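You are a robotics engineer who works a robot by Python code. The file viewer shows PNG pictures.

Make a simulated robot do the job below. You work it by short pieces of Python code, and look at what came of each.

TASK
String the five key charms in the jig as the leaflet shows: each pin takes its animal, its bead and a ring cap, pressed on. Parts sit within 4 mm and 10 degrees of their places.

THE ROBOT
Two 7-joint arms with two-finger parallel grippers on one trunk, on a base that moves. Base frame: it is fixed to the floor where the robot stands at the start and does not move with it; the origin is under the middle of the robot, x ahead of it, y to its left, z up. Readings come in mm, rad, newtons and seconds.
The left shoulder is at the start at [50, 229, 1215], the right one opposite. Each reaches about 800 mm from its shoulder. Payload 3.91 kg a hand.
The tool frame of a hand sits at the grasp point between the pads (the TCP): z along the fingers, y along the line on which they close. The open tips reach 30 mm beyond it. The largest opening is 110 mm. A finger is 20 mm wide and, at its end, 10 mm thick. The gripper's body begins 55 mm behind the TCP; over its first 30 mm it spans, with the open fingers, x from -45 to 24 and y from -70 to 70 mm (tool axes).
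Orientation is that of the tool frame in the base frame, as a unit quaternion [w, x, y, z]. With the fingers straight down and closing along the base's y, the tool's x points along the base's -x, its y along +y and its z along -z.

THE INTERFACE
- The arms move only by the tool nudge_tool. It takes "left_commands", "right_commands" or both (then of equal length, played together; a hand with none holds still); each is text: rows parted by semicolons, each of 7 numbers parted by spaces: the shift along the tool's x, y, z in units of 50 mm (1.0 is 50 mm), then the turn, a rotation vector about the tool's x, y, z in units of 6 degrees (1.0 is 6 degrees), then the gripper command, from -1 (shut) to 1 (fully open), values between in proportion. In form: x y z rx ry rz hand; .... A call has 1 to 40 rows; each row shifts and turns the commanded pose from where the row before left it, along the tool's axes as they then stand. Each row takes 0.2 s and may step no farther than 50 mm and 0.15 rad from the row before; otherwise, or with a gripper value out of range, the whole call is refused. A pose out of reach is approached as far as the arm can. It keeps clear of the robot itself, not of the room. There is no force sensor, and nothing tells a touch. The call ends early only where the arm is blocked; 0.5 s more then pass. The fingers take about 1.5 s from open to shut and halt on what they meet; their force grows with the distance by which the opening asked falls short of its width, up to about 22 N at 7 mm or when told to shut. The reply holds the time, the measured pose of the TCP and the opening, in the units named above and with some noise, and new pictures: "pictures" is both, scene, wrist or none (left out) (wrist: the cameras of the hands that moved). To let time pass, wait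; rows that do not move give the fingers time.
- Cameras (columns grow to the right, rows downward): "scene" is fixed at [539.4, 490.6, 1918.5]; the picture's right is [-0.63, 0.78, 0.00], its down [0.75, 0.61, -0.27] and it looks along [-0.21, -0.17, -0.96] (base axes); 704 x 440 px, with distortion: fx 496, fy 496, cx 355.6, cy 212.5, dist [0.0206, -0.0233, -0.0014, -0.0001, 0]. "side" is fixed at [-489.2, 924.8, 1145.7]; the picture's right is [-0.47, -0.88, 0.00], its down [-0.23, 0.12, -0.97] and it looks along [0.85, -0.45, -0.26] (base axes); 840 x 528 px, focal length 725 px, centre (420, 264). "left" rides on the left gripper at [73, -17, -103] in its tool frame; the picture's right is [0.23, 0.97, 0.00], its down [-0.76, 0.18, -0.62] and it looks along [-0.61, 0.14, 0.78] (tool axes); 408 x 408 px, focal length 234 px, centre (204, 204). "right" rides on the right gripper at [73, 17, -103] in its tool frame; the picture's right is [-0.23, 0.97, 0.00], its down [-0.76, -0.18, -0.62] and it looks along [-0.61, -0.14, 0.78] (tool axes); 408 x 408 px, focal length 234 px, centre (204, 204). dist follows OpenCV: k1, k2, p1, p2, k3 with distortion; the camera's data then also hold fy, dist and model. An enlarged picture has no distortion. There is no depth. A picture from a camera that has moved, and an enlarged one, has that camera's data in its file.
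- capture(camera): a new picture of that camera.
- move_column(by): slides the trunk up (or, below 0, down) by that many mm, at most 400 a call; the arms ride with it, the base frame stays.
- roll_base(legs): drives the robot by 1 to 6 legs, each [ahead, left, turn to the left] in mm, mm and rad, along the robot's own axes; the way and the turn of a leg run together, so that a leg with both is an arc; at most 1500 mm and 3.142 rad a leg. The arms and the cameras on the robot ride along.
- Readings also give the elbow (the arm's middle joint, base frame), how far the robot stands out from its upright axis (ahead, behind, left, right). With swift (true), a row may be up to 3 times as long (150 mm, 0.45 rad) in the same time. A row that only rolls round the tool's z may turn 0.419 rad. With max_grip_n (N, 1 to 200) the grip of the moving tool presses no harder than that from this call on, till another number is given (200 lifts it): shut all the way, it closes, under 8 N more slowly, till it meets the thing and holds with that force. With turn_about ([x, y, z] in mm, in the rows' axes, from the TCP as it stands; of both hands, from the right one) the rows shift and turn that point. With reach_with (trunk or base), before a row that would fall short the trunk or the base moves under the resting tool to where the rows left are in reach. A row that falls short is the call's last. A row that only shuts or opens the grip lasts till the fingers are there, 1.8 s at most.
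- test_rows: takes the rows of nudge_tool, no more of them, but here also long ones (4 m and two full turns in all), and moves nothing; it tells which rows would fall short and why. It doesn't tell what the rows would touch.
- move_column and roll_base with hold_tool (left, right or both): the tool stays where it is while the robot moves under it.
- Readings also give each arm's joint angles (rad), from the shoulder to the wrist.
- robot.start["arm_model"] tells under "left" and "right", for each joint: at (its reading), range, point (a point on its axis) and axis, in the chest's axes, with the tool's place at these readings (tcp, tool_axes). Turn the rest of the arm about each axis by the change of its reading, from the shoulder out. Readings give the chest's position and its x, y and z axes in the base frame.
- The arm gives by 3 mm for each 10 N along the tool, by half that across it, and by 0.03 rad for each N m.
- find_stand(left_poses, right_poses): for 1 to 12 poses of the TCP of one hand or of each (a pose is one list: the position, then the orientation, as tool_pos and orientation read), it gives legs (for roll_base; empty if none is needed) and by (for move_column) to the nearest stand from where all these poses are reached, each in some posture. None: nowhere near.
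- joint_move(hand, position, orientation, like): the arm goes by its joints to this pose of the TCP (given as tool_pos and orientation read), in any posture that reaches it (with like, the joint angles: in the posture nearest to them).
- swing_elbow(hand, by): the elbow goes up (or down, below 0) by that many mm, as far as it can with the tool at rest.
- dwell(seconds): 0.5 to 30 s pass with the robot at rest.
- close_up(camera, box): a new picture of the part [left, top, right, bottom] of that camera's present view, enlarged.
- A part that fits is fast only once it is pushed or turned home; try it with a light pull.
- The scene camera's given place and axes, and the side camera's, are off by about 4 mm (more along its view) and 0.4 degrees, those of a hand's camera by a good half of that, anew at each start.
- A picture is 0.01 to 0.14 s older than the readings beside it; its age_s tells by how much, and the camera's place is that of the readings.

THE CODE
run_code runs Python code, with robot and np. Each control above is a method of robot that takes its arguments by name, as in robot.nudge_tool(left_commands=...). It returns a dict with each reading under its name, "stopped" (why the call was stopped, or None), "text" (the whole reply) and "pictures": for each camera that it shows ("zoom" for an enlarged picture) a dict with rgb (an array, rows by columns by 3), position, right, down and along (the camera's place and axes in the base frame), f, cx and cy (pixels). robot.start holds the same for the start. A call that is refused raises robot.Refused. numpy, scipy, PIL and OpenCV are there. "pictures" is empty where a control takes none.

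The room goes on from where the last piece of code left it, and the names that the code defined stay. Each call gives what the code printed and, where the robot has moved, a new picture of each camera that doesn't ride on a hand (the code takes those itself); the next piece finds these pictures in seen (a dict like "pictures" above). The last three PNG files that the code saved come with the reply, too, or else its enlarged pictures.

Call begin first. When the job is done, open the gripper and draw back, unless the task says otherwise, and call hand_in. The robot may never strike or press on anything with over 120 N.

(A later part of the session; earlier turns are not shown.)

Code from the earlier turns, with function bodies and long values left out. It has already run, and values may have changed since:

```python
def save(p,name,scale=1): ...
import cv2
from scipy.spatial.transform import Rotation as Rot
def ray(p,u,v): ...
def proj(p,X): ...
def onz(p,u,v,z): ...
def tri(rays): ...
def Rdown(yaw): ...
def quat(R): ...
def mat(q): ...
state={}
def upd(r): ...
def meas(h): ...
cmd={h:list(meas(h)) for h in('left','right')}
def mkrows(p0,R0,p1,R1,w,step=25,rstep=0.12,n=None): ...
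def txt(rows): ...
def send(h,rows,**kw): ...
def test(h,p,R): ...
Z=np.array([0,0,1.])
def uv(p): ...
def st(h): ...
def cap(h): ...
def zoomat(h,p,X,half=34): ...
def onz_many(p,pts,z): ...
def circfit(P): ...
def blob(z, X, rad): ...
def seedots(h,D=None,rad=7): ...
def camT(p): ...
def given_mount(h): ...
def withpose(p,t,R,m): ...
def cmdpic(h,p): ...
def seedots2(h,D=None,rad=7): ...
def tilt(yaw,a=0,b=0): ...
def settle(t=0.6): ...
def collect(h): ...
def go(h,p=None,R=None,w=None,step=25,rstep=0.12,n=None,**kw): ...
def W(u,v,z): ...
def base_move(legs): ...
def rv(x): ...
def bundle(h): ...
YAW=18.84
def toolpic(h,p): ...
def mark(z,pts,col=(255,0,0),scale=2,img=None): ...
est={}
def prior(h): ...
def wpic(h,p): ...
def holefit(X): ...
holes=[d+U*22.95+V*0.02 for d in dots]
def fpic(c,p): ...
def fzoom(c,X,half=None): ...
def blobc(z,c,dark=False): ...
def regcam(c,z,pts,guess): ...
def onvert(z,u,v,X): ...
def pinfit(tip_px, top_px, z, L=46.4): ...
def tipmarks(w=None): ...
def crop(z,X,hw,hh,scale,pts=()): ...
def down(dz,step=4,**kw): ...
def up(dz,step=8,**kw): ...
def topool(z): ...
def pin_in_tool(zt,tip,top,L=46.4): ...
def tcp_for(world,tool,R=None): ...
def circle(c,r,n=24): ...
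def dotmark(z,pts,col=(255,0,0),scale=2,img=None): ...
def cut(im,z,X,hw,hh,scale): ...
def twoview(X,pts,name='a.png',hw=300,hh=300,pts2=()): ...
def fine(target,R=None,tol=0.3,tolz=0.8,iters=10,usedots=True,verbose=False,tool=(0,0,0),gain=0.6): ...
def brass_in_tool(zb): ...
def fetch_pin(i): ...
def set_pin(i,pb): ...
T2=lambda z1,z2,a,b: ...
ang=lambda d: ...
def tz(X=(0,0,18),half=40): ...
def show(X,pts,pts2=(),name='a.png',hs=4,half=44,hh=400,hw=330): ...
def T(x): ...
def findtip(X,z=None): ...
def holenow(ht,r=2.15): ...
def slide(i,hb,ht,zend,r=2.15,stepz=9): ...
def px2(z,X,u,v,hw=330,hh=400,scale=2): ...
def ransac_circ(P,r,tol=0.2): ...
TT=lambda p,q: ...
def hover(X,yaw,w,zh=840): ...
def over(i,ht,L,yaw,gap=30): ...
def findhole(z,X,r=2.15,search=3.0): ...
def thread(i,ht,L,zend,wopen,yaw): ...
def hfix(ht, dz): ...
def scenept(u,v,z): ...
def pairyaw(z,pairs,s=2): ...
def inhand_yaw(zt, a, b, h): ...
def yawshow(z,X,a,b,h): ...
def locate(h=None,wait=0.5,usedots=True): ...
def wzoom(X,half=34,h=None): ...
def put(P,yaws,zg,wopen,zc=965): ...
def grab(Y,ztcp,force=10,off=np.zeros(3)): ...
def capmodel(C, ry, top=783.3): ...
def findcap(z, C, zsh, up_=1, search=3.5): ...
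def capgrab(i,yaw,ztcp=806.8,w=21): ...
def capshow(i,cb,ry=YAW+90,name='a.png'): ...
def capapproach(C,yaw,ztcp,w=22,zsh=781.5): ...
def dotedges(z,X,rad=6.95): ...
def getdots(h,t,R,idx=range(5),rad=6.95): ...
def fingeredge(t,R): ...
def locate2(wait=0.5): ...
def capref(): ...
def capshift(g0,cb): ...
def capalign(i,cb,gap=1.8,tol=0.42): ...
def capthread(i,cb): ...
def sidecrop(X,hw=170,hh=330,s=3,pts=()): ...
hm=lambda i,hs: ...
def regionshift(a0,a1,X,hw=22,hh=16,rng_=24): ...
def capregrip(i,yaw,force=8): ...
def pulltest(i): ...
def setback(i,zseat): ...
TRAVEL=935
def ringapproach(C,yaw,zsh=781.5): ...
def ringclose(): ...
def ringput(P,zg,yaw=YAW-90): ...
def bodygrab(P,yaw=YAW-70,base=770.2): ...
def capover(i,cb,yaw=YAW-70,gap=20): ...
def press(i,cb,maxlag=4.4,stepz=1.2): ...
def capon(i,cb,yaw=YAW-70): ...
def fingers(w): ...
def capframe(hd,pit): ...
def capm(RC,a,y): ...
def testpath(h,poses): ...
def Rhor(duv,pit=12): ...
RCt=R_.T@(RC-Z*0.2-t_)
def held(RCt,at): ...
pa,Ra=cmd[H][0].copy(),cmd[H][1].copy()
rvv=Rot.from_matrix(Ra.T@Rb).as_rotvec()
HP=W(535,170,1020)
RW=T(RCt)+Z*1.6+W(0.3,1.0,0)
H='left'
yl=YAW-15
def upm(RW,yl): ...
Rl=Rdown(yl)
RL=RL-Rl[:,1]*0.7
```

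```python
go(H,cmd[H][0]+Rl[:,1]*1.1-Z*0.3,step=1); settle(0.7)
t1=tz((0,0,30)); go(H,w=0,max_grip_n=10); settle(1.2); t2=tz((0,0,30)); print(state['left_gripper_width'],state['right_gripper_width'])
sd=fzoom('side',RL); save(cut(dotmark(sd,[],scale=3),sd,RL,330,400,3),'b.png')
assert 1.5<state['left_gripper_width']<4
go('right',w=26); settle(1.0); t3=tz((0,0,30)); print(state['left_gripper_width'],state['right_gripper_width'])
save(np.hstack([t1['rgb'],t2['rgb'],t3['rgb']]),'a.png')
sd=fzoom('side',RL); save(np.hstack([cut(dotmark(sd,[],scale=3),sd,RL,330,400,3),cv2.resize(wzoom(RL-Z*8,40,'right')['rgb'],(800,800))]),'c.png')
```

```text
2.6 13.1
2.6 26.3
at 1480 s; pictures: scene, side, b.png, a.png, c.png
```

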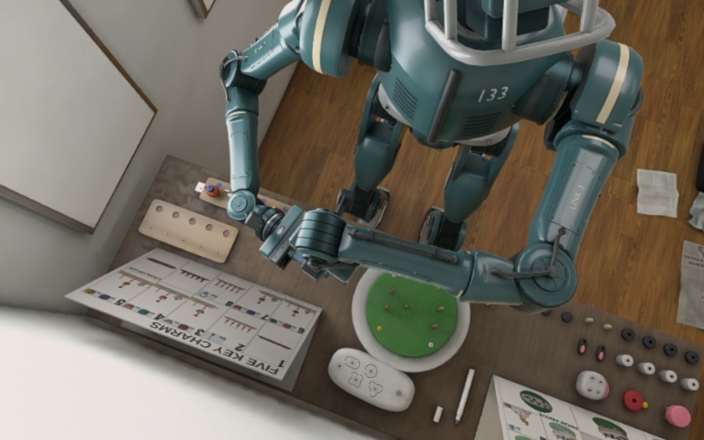

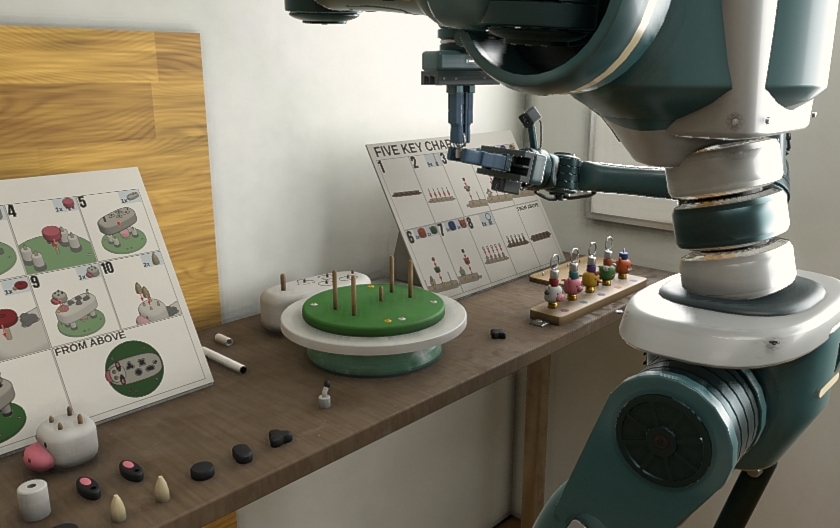

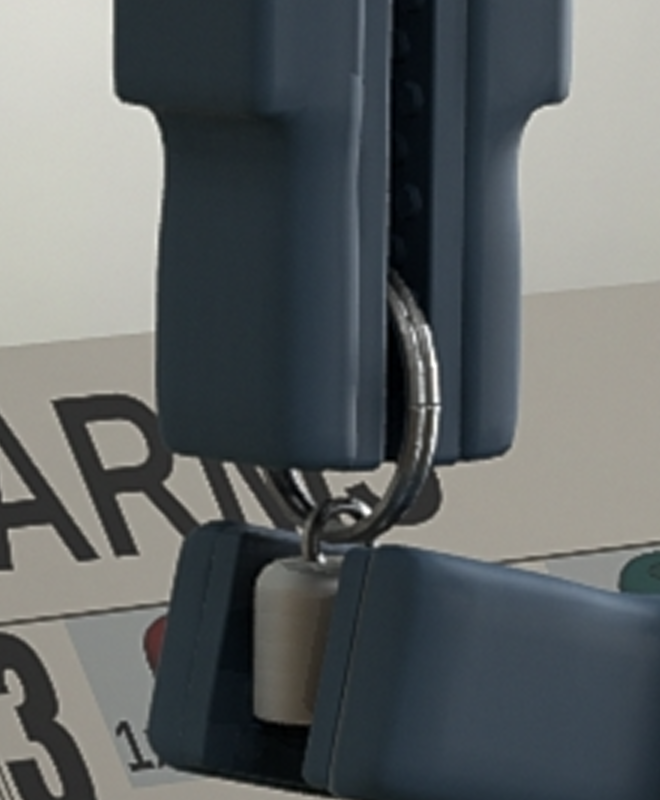

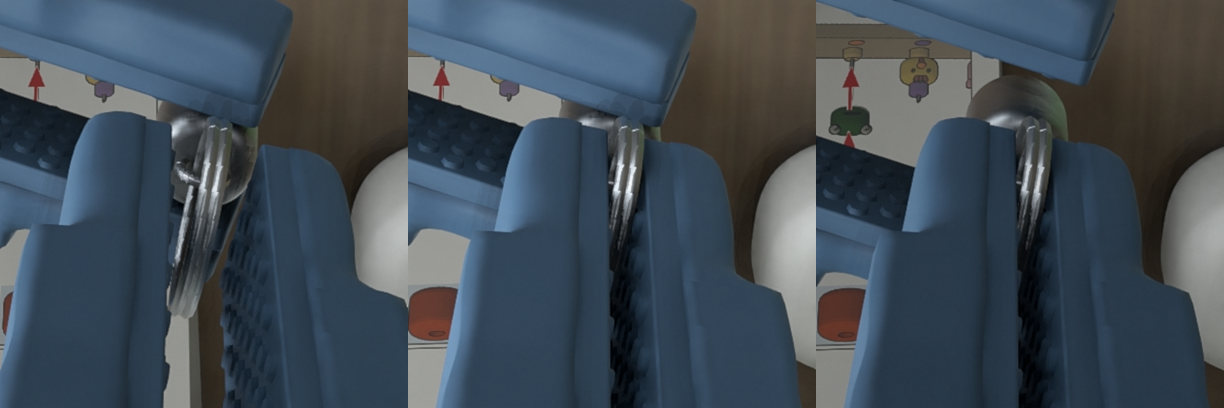

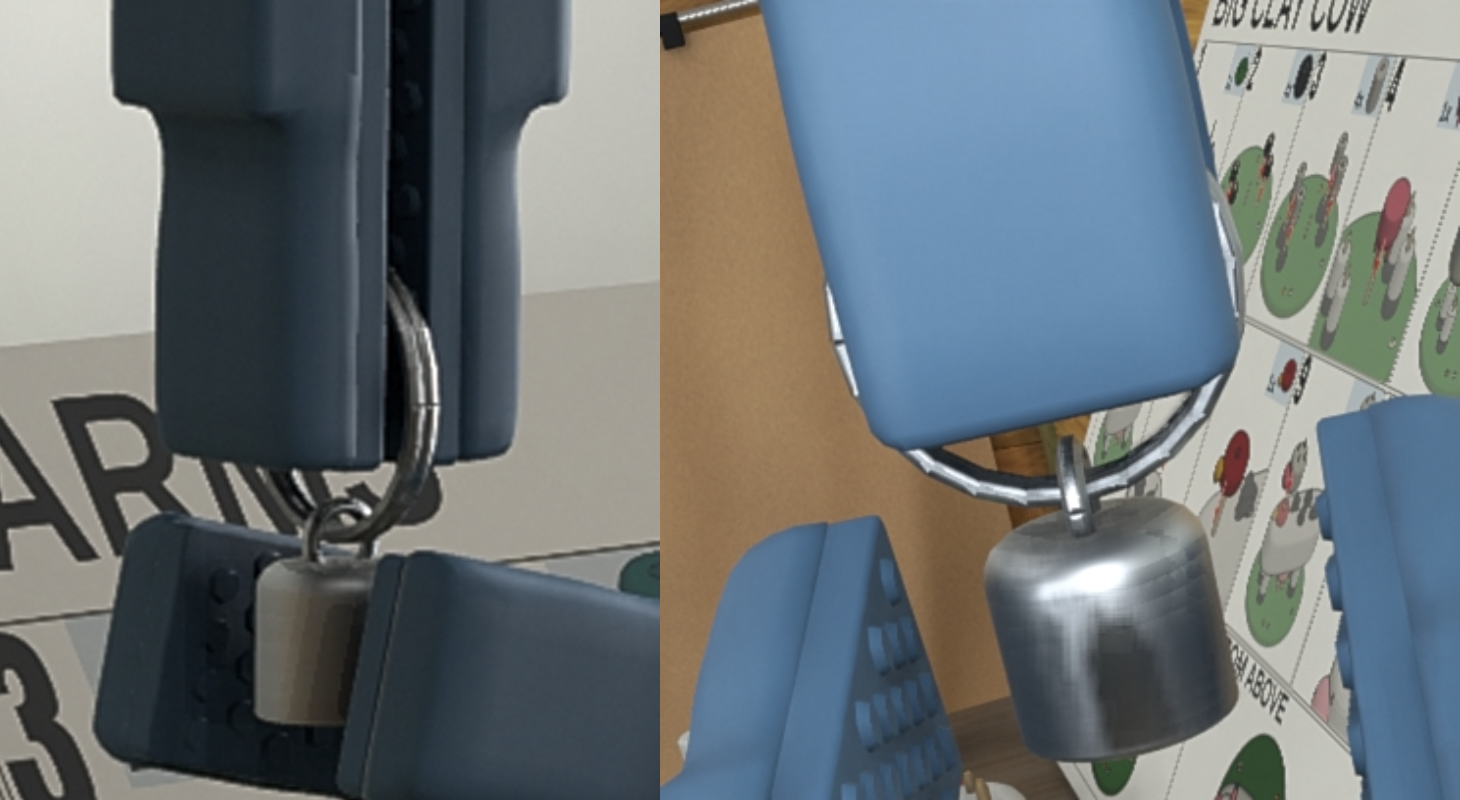

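```python
go('left',cmd['left'][0]+Z*30,step=4); go('left',W(510,330,1110),step=15); locate(usedots=False); print(state['left_gripper_width'])
H='right'
for k in range(5,-1,-1):
    go(H,pa+(HP-pa)*k/6,Ra@Rot.from_rotvec(rvv*k/6).as_matrix(),step=12,rstep=0.1)
    el=uv(np.array(state['right_elbow'])); print(k,el,state['right_joint angles'],state['stopped'])
    assert el[1]>-240 and el[2]>930
locate(usedots=False)
go(H,W(520,-70,990),YAW-60,step=15); locate(usedots=False); print(uv(np.array(state['right_elbow'])),state['right_joint angles'])
print(testpath('left',[(W(530,150,1000),YAW-90),(W(530,150,808),YAW-90)]))
```

```text
2.6
5 [ 241.66 -175.12 1025.1 ] [0.243, 0.901, -0.501, 1.923, 2.309, -0.833, 1.641] None
4 [ 271.58 -198.62 1066.4 ] [0.452, 1.007, -0.634, 1.953, 2.091, -0.923, 1.836] None
3 [ 296.15 -199.69 1087.5 ] [0.661, 1.023, -0.75, 1.983, 1.852, -1.101, 2.019] None
2 [ 326.57 -189.13 1102.  ] [0.846, 0.97, -0.857, 1.995, 1.653, -1.34, 2.145] None
1 [ 360.39 -172.65 1115.5 ] [0.998, 0.887, -0.97, 1.998, 1.484, -1.585, 2.208] None
0 [ 388.65 -149.21 1123.4 ] [1.112, 0.792, -1.096, 2.0, 1.34, -1.817, 2.232] None
[ 265.74 -231.91 1166.7 ] [0.963, 1.292, -0.991, 1.99, 1.421, -1.627, 1.688]
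every row is in reach
at 1498 s; pictures: scene, side
```

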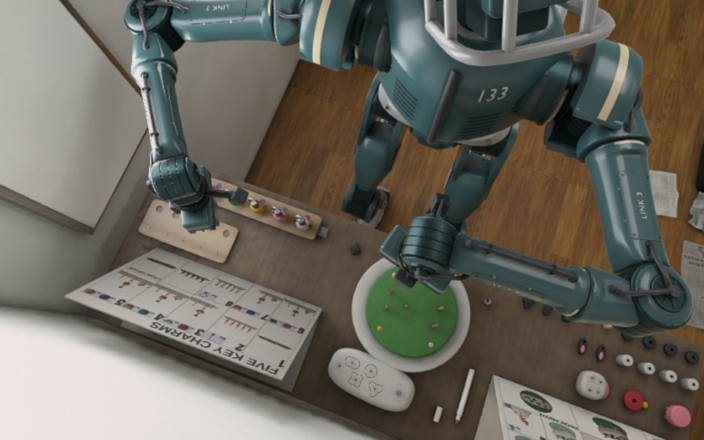

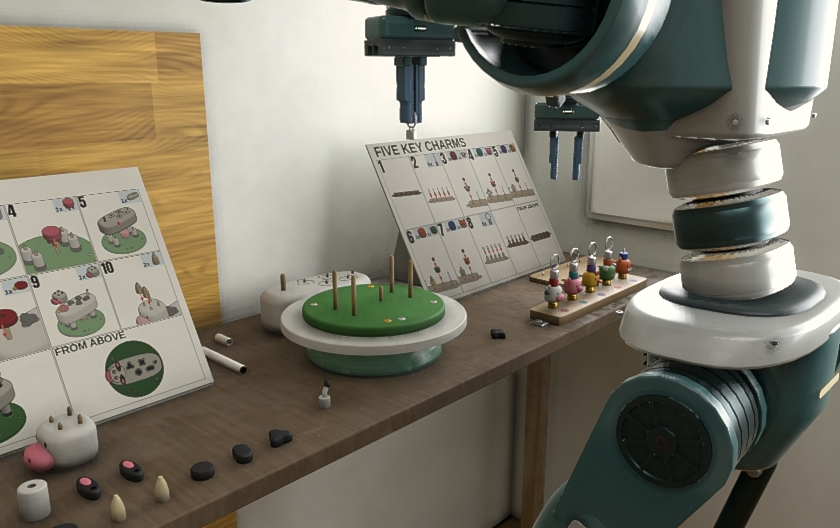

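```python
H='left'
go(H,W(530,150,1030),YAW-90,step=15,rstep=0.08); locate(usedots=False); print(state['left_joint angles'],uv(np.array(state['left_elbow'])))
go(H,W(530,150,900),step=12); locate(usedots=False); print(uv(np.array(state['left_elbow'])))
go(H,W(530,150,835),step=8); locate(usedots=False)
go(H,W(530,150,816),step=3); locate(usedots=False); print(uv(est[H][0]),state['left_gripper_width'],uv(np.array(state['left_elbow'])))
B=T([0,0,50.5]); r1,r2=capmodel(B,YAW+90,B[2]+13.7)
show(B+Z*10,r1+r2,circle(B*[1,1,0]+Z*760,7),half=50,hs=3)
```

```text
[1.581, -0.154, -1.555, 1.332, 1.58, -1.58, -0.073] [ 487.72  449.93 1217.4 ]
[ 476.54  442.22 1148.  ]
[531.73 150.86 816.08] 2.6 [ 460.    427.46 1101.  ]
at 1510 s; pictures: scene, side, a.png
```

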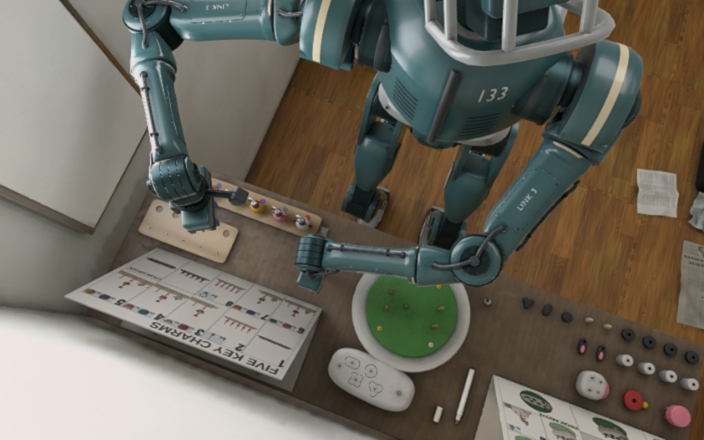

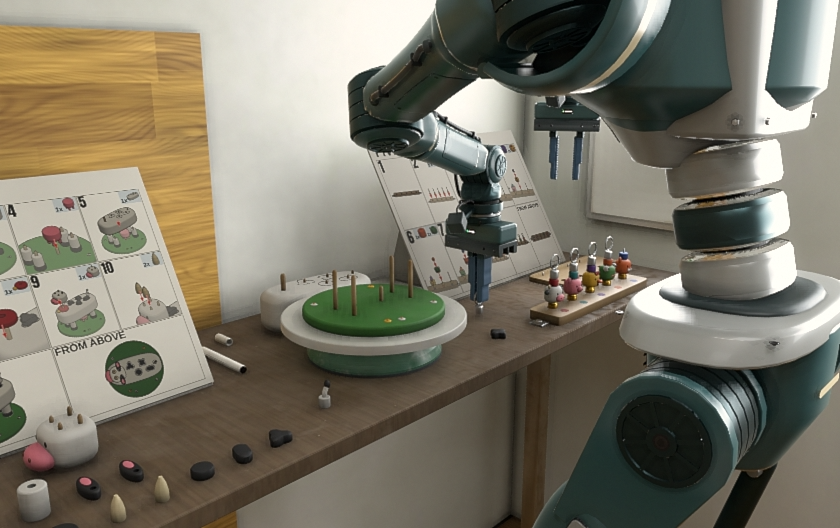

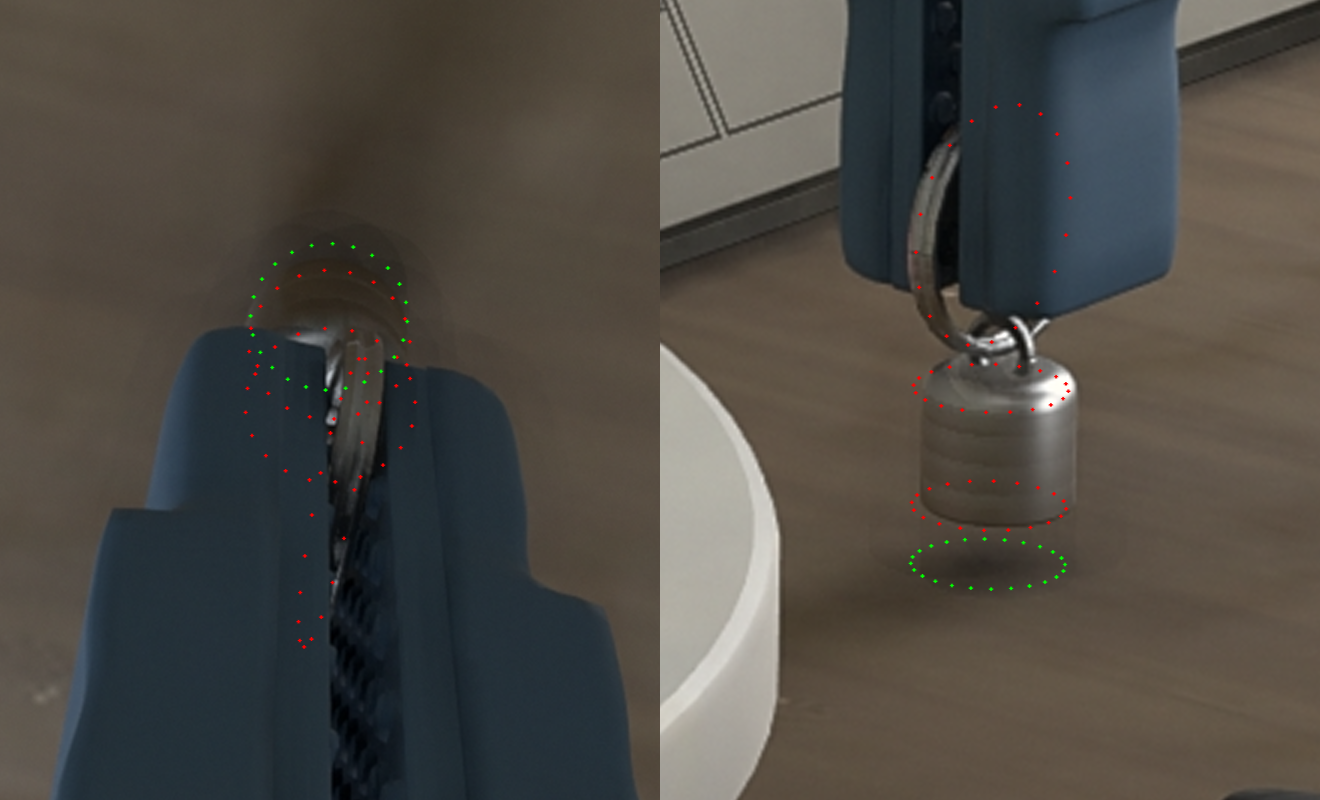

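```python
crops=[]
def sc(X): 
    sd=fzoom('side',X); return cut(dotmark(sd,circle(B*[1,1,0]+Z*760,7),(0,255,0),scale=3),sd,X,200,260,3)
Xs=B*[1,1,0]+Z*775
go(H,cmd[H][0]-Z*4.2,step=1); locate(usedots=False); crops.append(sc(Xs)); print(uv(est[H][0]))
go(H,cmd[H][0]*[1,1,0]+Z*809.7,step=0.7); locate(usedots=False); crops.append(sc(Xs)); print(uv(est[H][0]))
save(np.hstack(crops),'a.png')
```

```text
[531.57 150.57 812.86]
[531.59 151.12 810.5 ]
at 1513 s; pictures: scene, side, a.png
```

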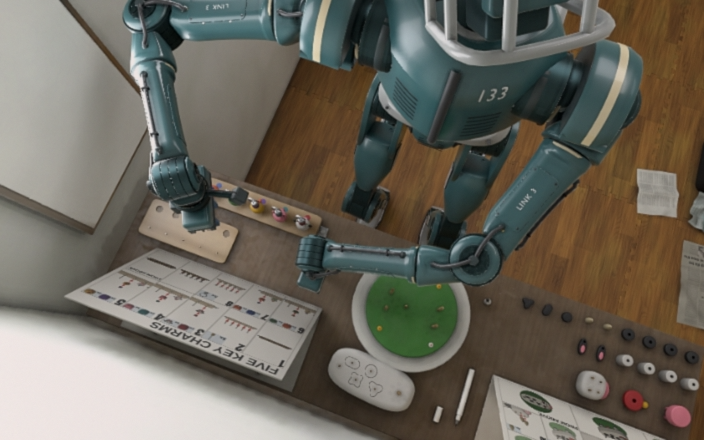

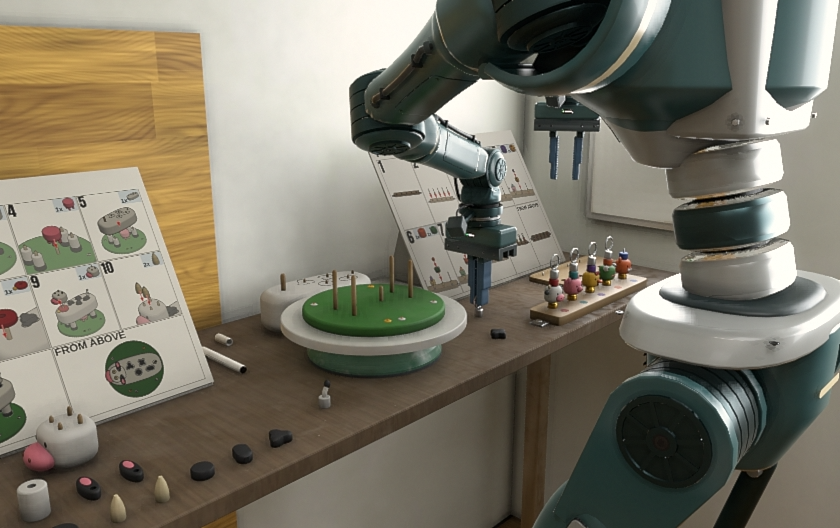

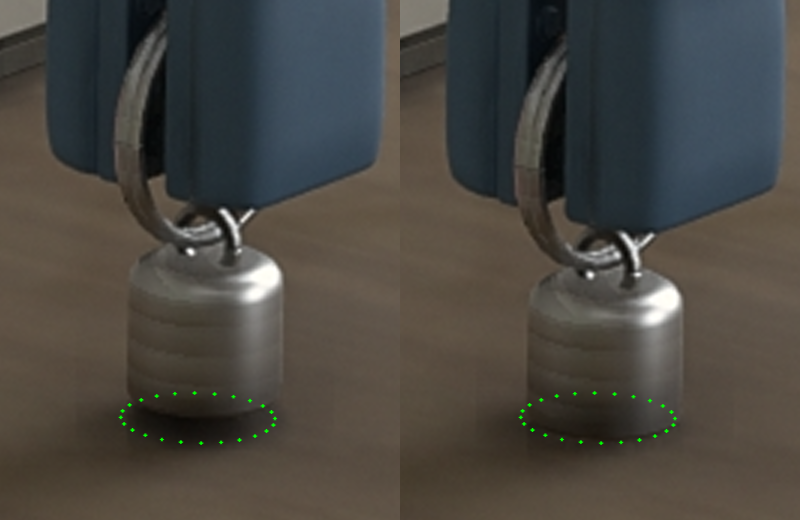

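```python
crops=[]
go(H,cmd[H][0]-Z*0.6,step=0.6); settle(0.6); crops.append(sc(Xs))
go(H,w=8); settle(0.6); crops.append(sc(Xs)); go(H,w=24); settle(0.6)
go(H,cmd[H][0]+Z*32,step=4); locate(usedots=False); crops.append(sc(Xs))
save(np.hstack(crops),'a.png')
go(H,W(530,150,1030),step=15); locate(usedots=False)
go(H,W(510,330,1080),YAW-30); go(H,W(480,600,1080),YAW); locate(usedots=False)
P5=B*[1,1,0]+Z*771.3
z=fzoom('scene',P5); r1,r2=capmodel(P5,YAW+90,773.7); save(dotmark(z,r1+r2,scale=2),'b.png')
```

```text
at 1528 s; pictures: scene, side, a.png, b.png
```

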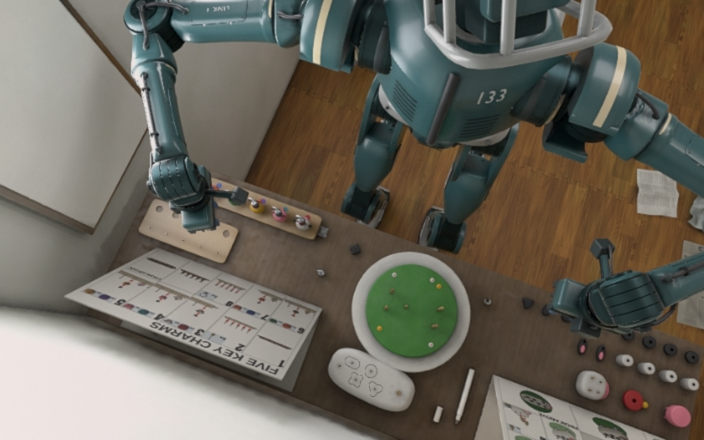

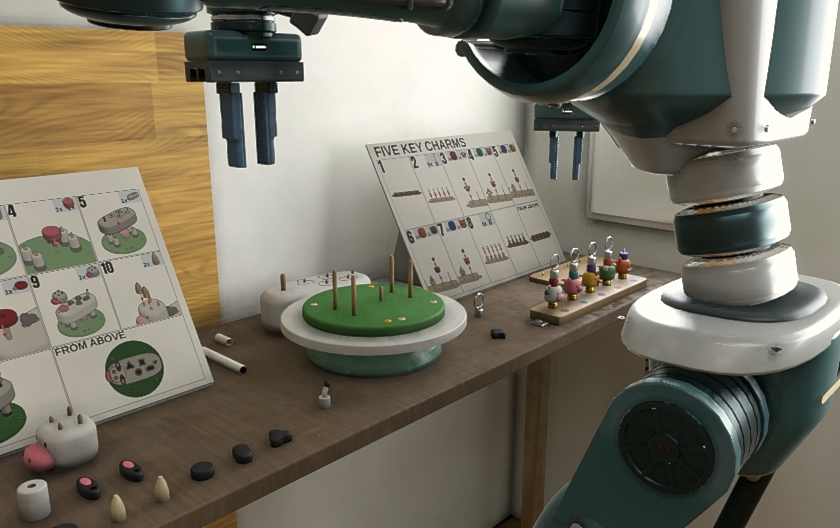

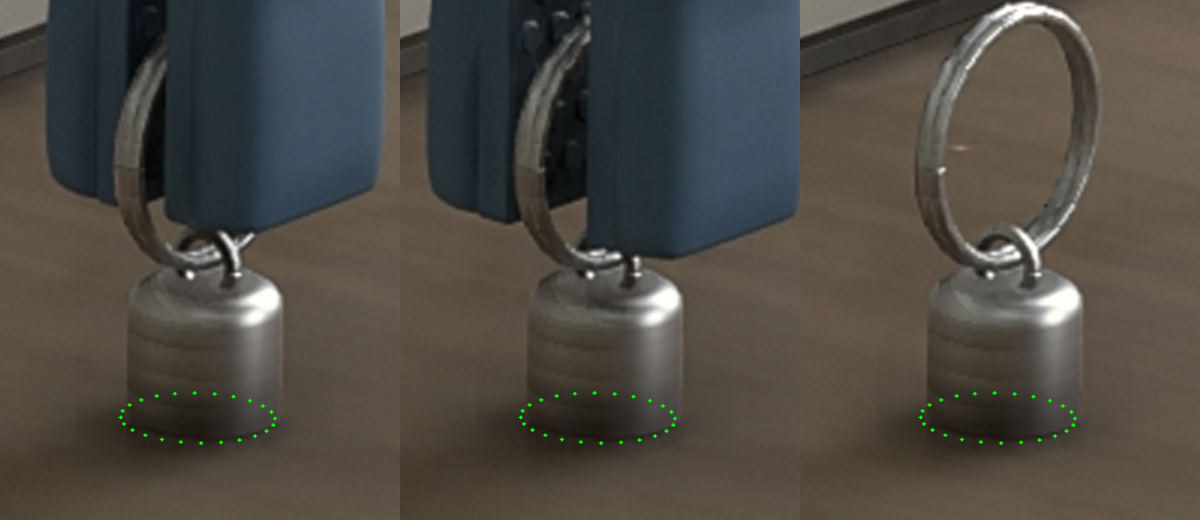

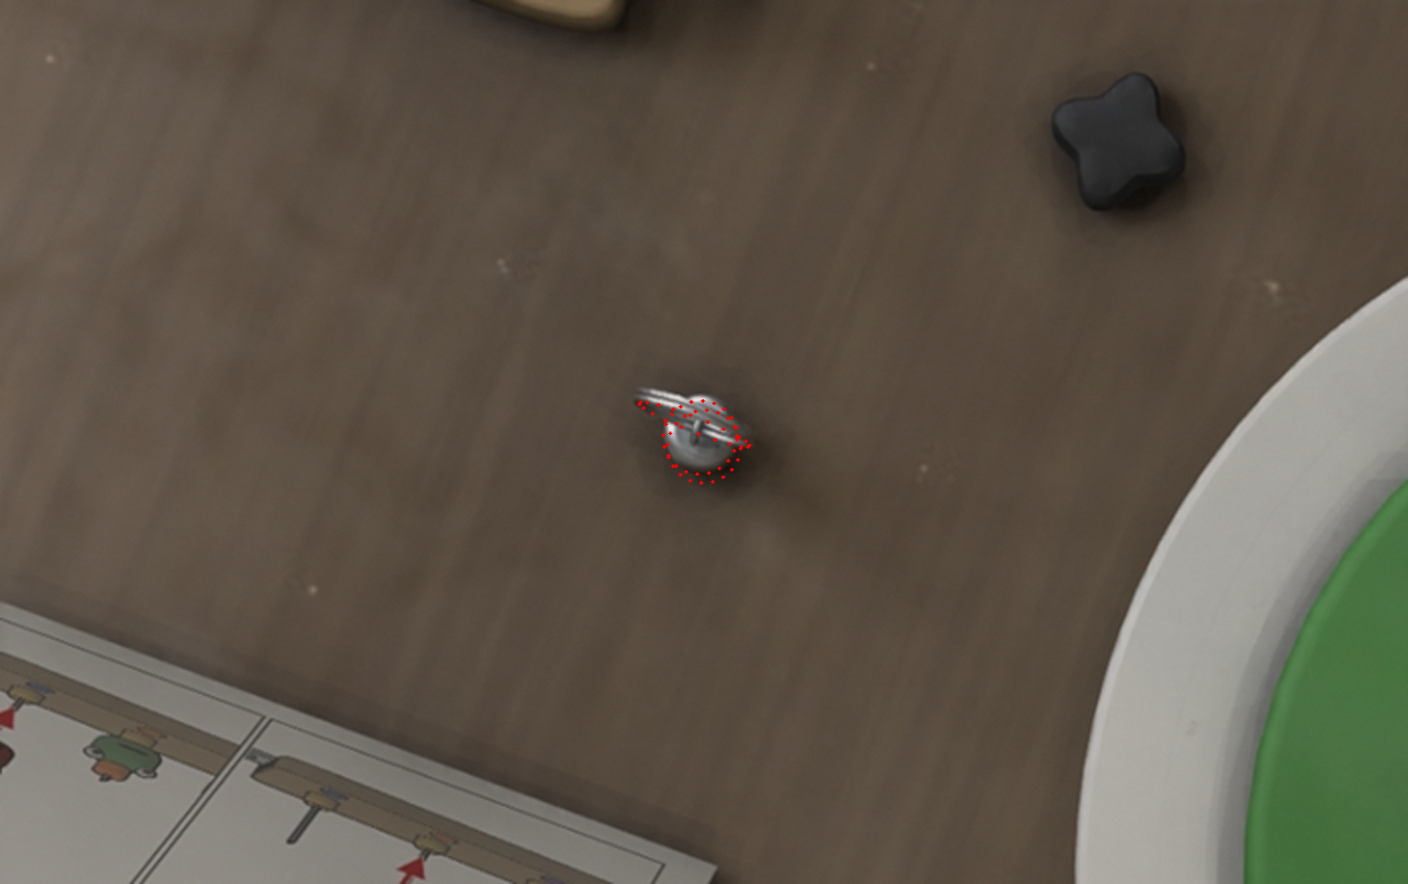

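```python
H='right'
P5=P5+W(-1.2,-0.2,0)
go(H,W(525,30,960),YAW-70,step=15); locate(usedots=False)
go(H,P5*[1,1,0]+Z*TRAVEL,step=15); locate(usedots=False)
cb=bodygrab(P5,base=760); print(cb,uv(np.array(state['right_elbow'])))
```

```text
841.8 [-0.54  0.1  69.61] 12.7
   829.8 [-0.45 -1.26 59.47] 12.3
   811.8 [ 0.51 -0.27 39.72] 11.7
   794.8 [-0.12 -0.13 23.47] 10.5
   791.8 [-0.12 -0.1  20.62] 10.1
grip 13.6 13.6
[-0.52  0.   31.92] [ 403.16 -120.56 1081.2 ]
at 1553 s; pictures: scene, side, g.png
```

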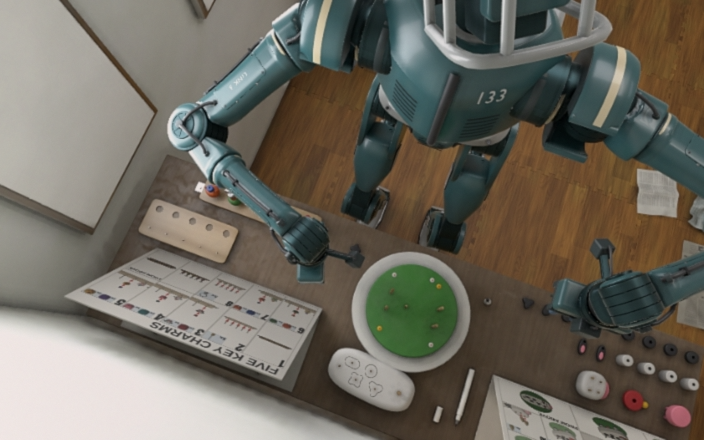

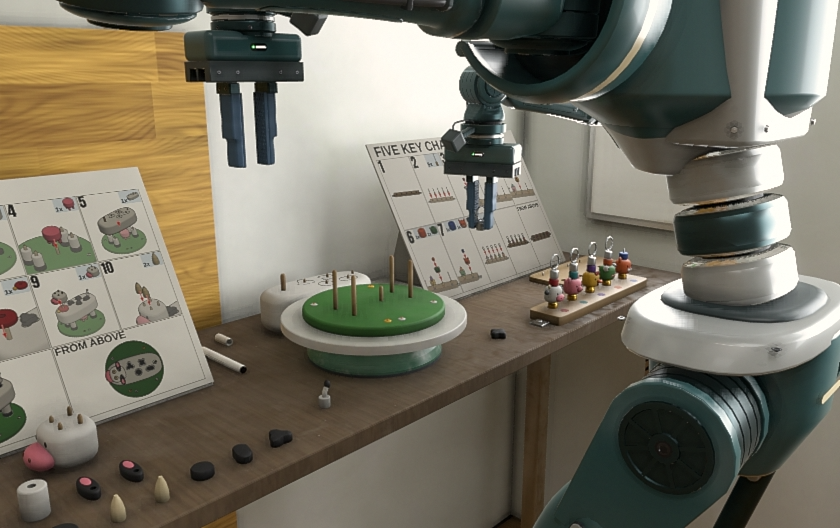

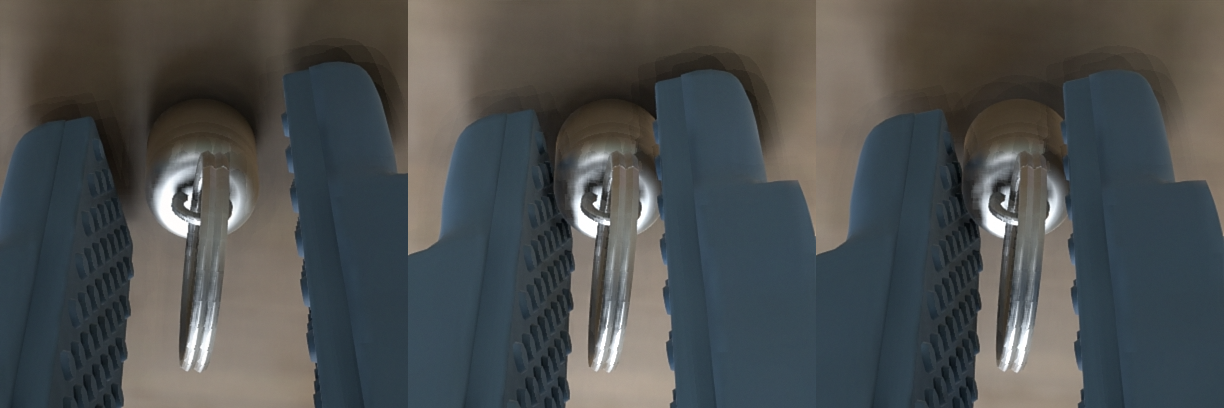

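```python
capover(4,cb); print(uv(np.array(state['right_elbow'])),state['right_gripper_width'],state['right_joint angles'])
```

```text
(2.2, 6.3)
tip shift [0.24 0.17 0.  ] 38 cb [-0.52  0.   31.92]
[ 185.69 -248.29 1209.3 ] 13.6 [0.682, 1.611, -1.164, 1.984, 1.4, -1.122, 1.639]
at 1562 s; pictures: scene, side, a.png
```

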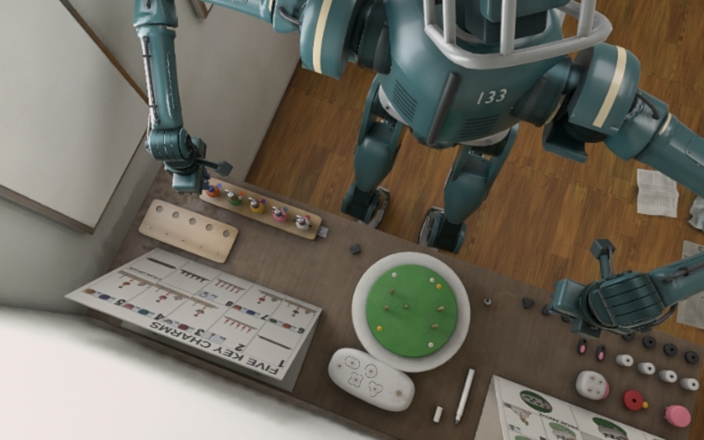

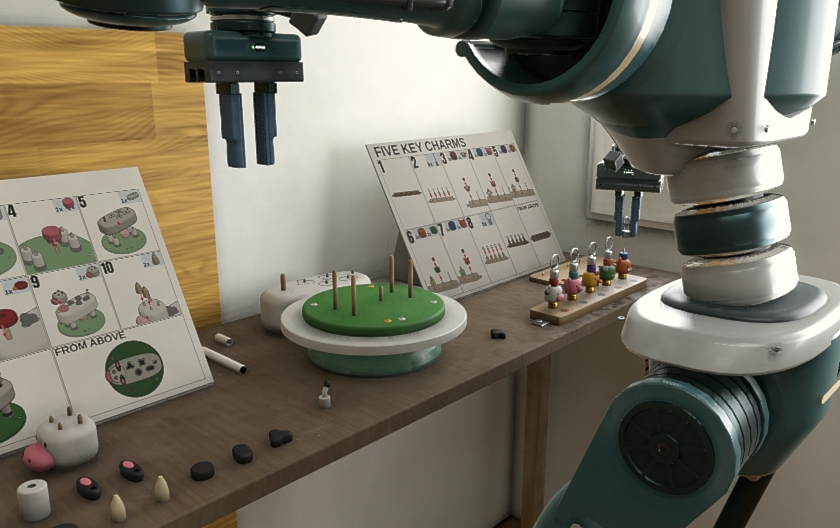

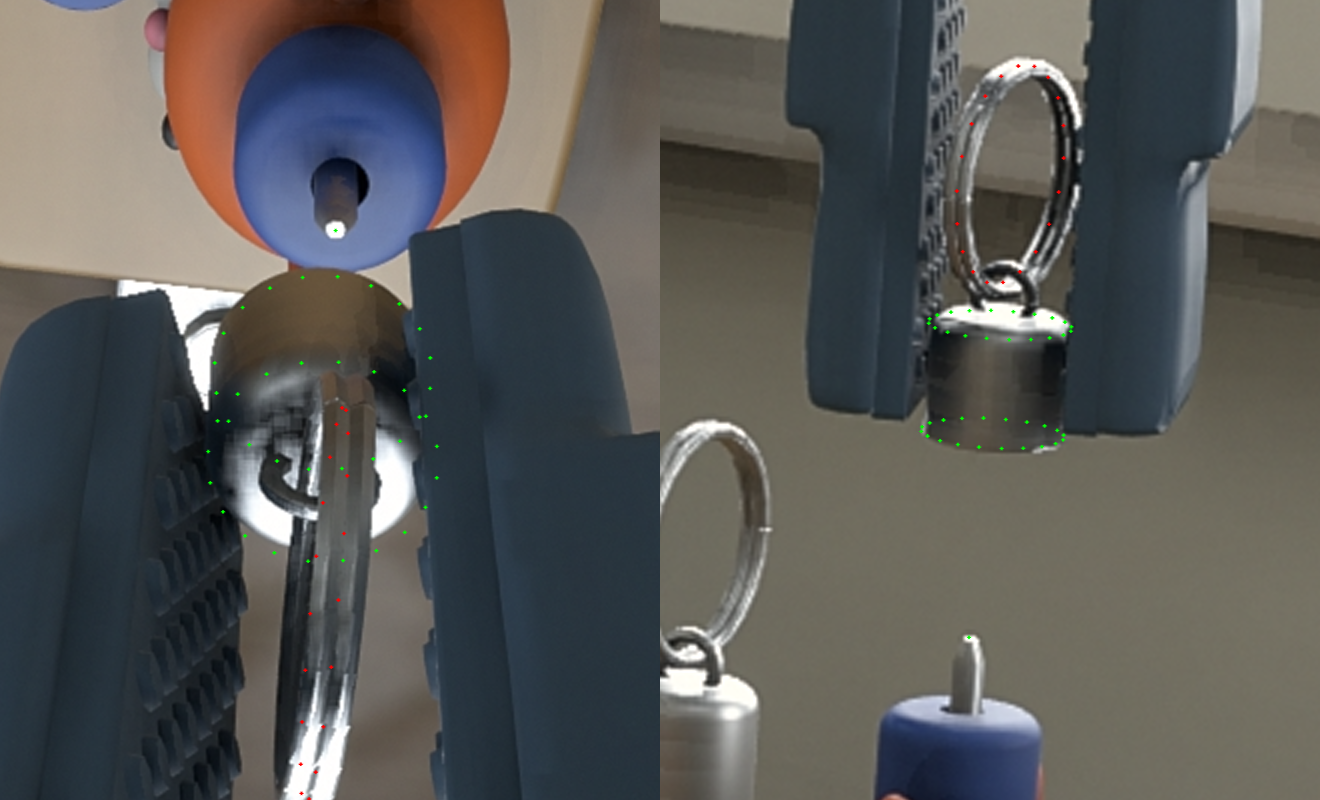

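```python
cb=np.array([-0.1,-0.1,32.1])
zseat=capon(4,cb); print(zseat,state['right_gripper_width'],uv(np.array(state['right_elbow'])))
```

```text
align [[0.15, 1.81, -5.01], [0.88, -0.3, -0.74], [-0.53, 0.32, -0.75], [-0.11, -0.69, 0.36], [-0.22, 0.51, -0.48], [0.17, -0.38, 0.58]] (2.2, 4.8)
   [-0.16  0.39  0.13] (0, 0, 0.99) (2.2, 5.4)
   [-0.11  0.37  0.22] (0, 0, 0.99) (2.2, 5.1)
   [ 0.8   0.73 -0.88] (0, 0, 0.97) (2.2, 4.7)
   [-0.37 -0.21 -2.1 ] (0, 0, 0.97) (2.2, 4.6)
   [-0.21 -0.21 -3.44] (0, 0, 0.98) (2.2, 5.2)
   [ 0.09 -1.03 -4.52] (0, 0, 0.98) (2.2, 6.0)
  cmd -1.2 lag -0.9 [ 0.27 -0.24 -6.71] (0, 0, 0.99) (2.2, 9.0)
  cmd -2.4 lag 0.4 [ 0.19 -0.3  -6.61] (0, 0, 1.0) (2.2, 9.3)
  cmd -3.6 lag 0.8 [ 0.15 -0.31 -7.45] (0, 0, 1.0) (2.2, 8.0)
  cmd -4.8 lag 2.4 [ 0.38 -0.52 -6.99] (0, 0, 1.0) (2.2, 6.5)
  cmd -6.0 lag 3.5 [ 0.7  -0.54 -7.08] (0, 0, 0.99) (2.2, 7.4)
  cmd -7.2 lag 4.6 [ 0.72 -0.87 -7.19] (0, 0, 0.98) (2.2, 4.5)
unloaded [-0.35 -1.34 -6.89]
hand up 3.02 face (2.97, 0.99) bead/animal (2.98, 0.93) cap (2.97, 0.98)
857.9505354849333 13.6 [ 194.91 -250.05 1201.4 ]
at 1590 s; pictures: scene, side, p.png
```

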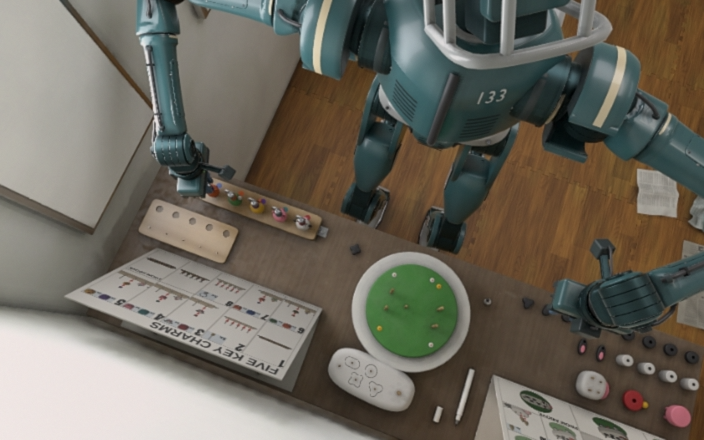

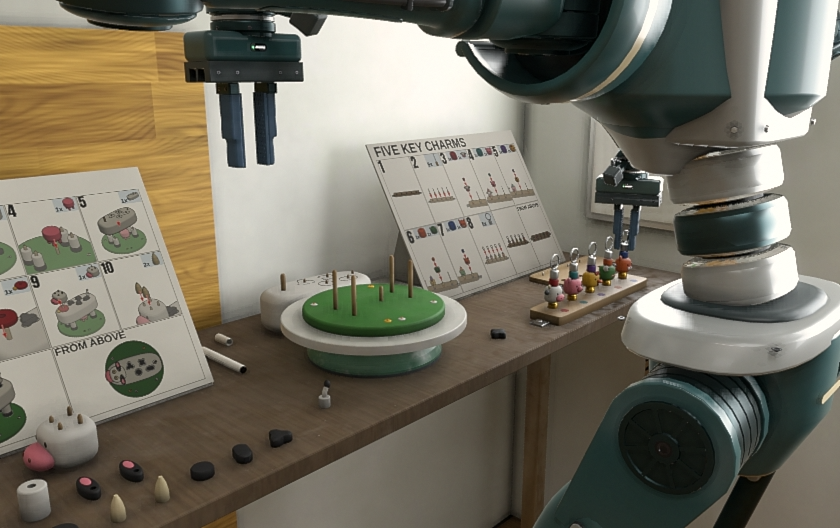

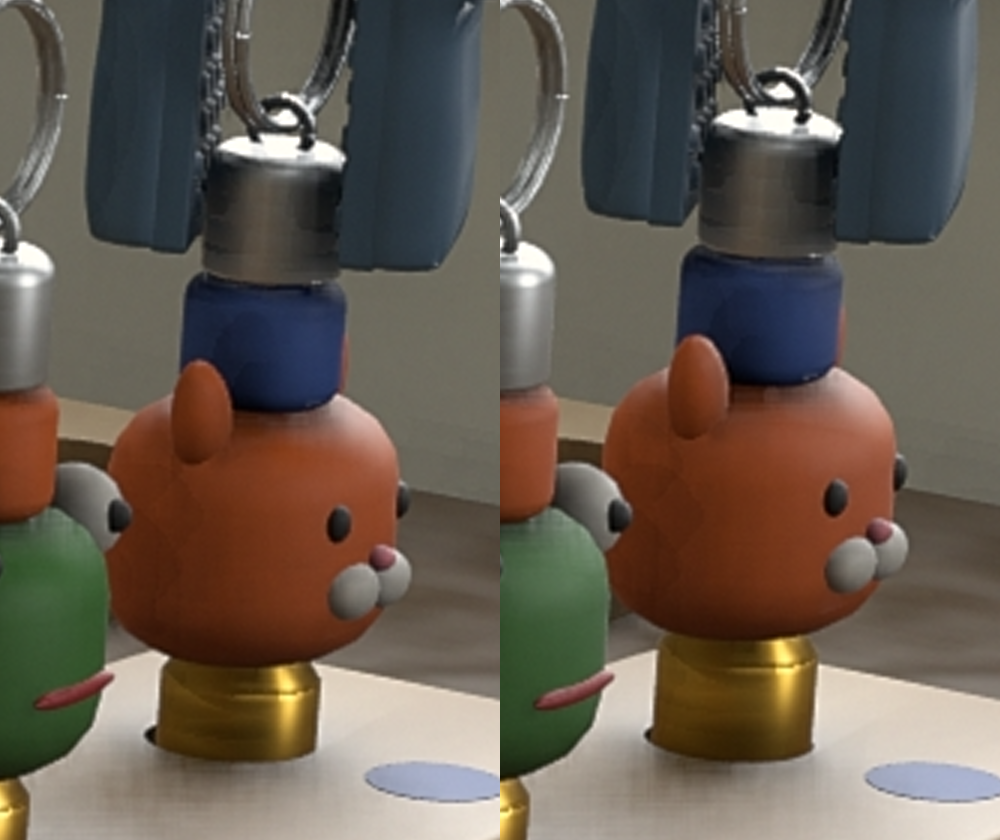

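```python
setback(4,zseat-0.3)
go(H,W(500,-60,960),YAW-70,step=15); go(H,W(530,150,1000),YAW-70,step=15); locate(usedots=False)
print(uv(np.array(state['right_elbow'])))
a=fzoom('side',holes[2]+Z*40,half=56); save(a,'a.png',1.5)
go(H,W(560,-100,1020),YAW-70,step=20); locate(usedots=False); print(uv(np.array(state['right_elbow'])))
z=fzoom('scene',holes[2]+Z*50,half=75); save(z,'b.png',2)
```

```text
back 0.24
[ 417.01 -121.15 1127.1 ]
[ 291.8  -227.37 1173.3 ]
at 1611 s; pictures: scene, side, a.png, b.png
```

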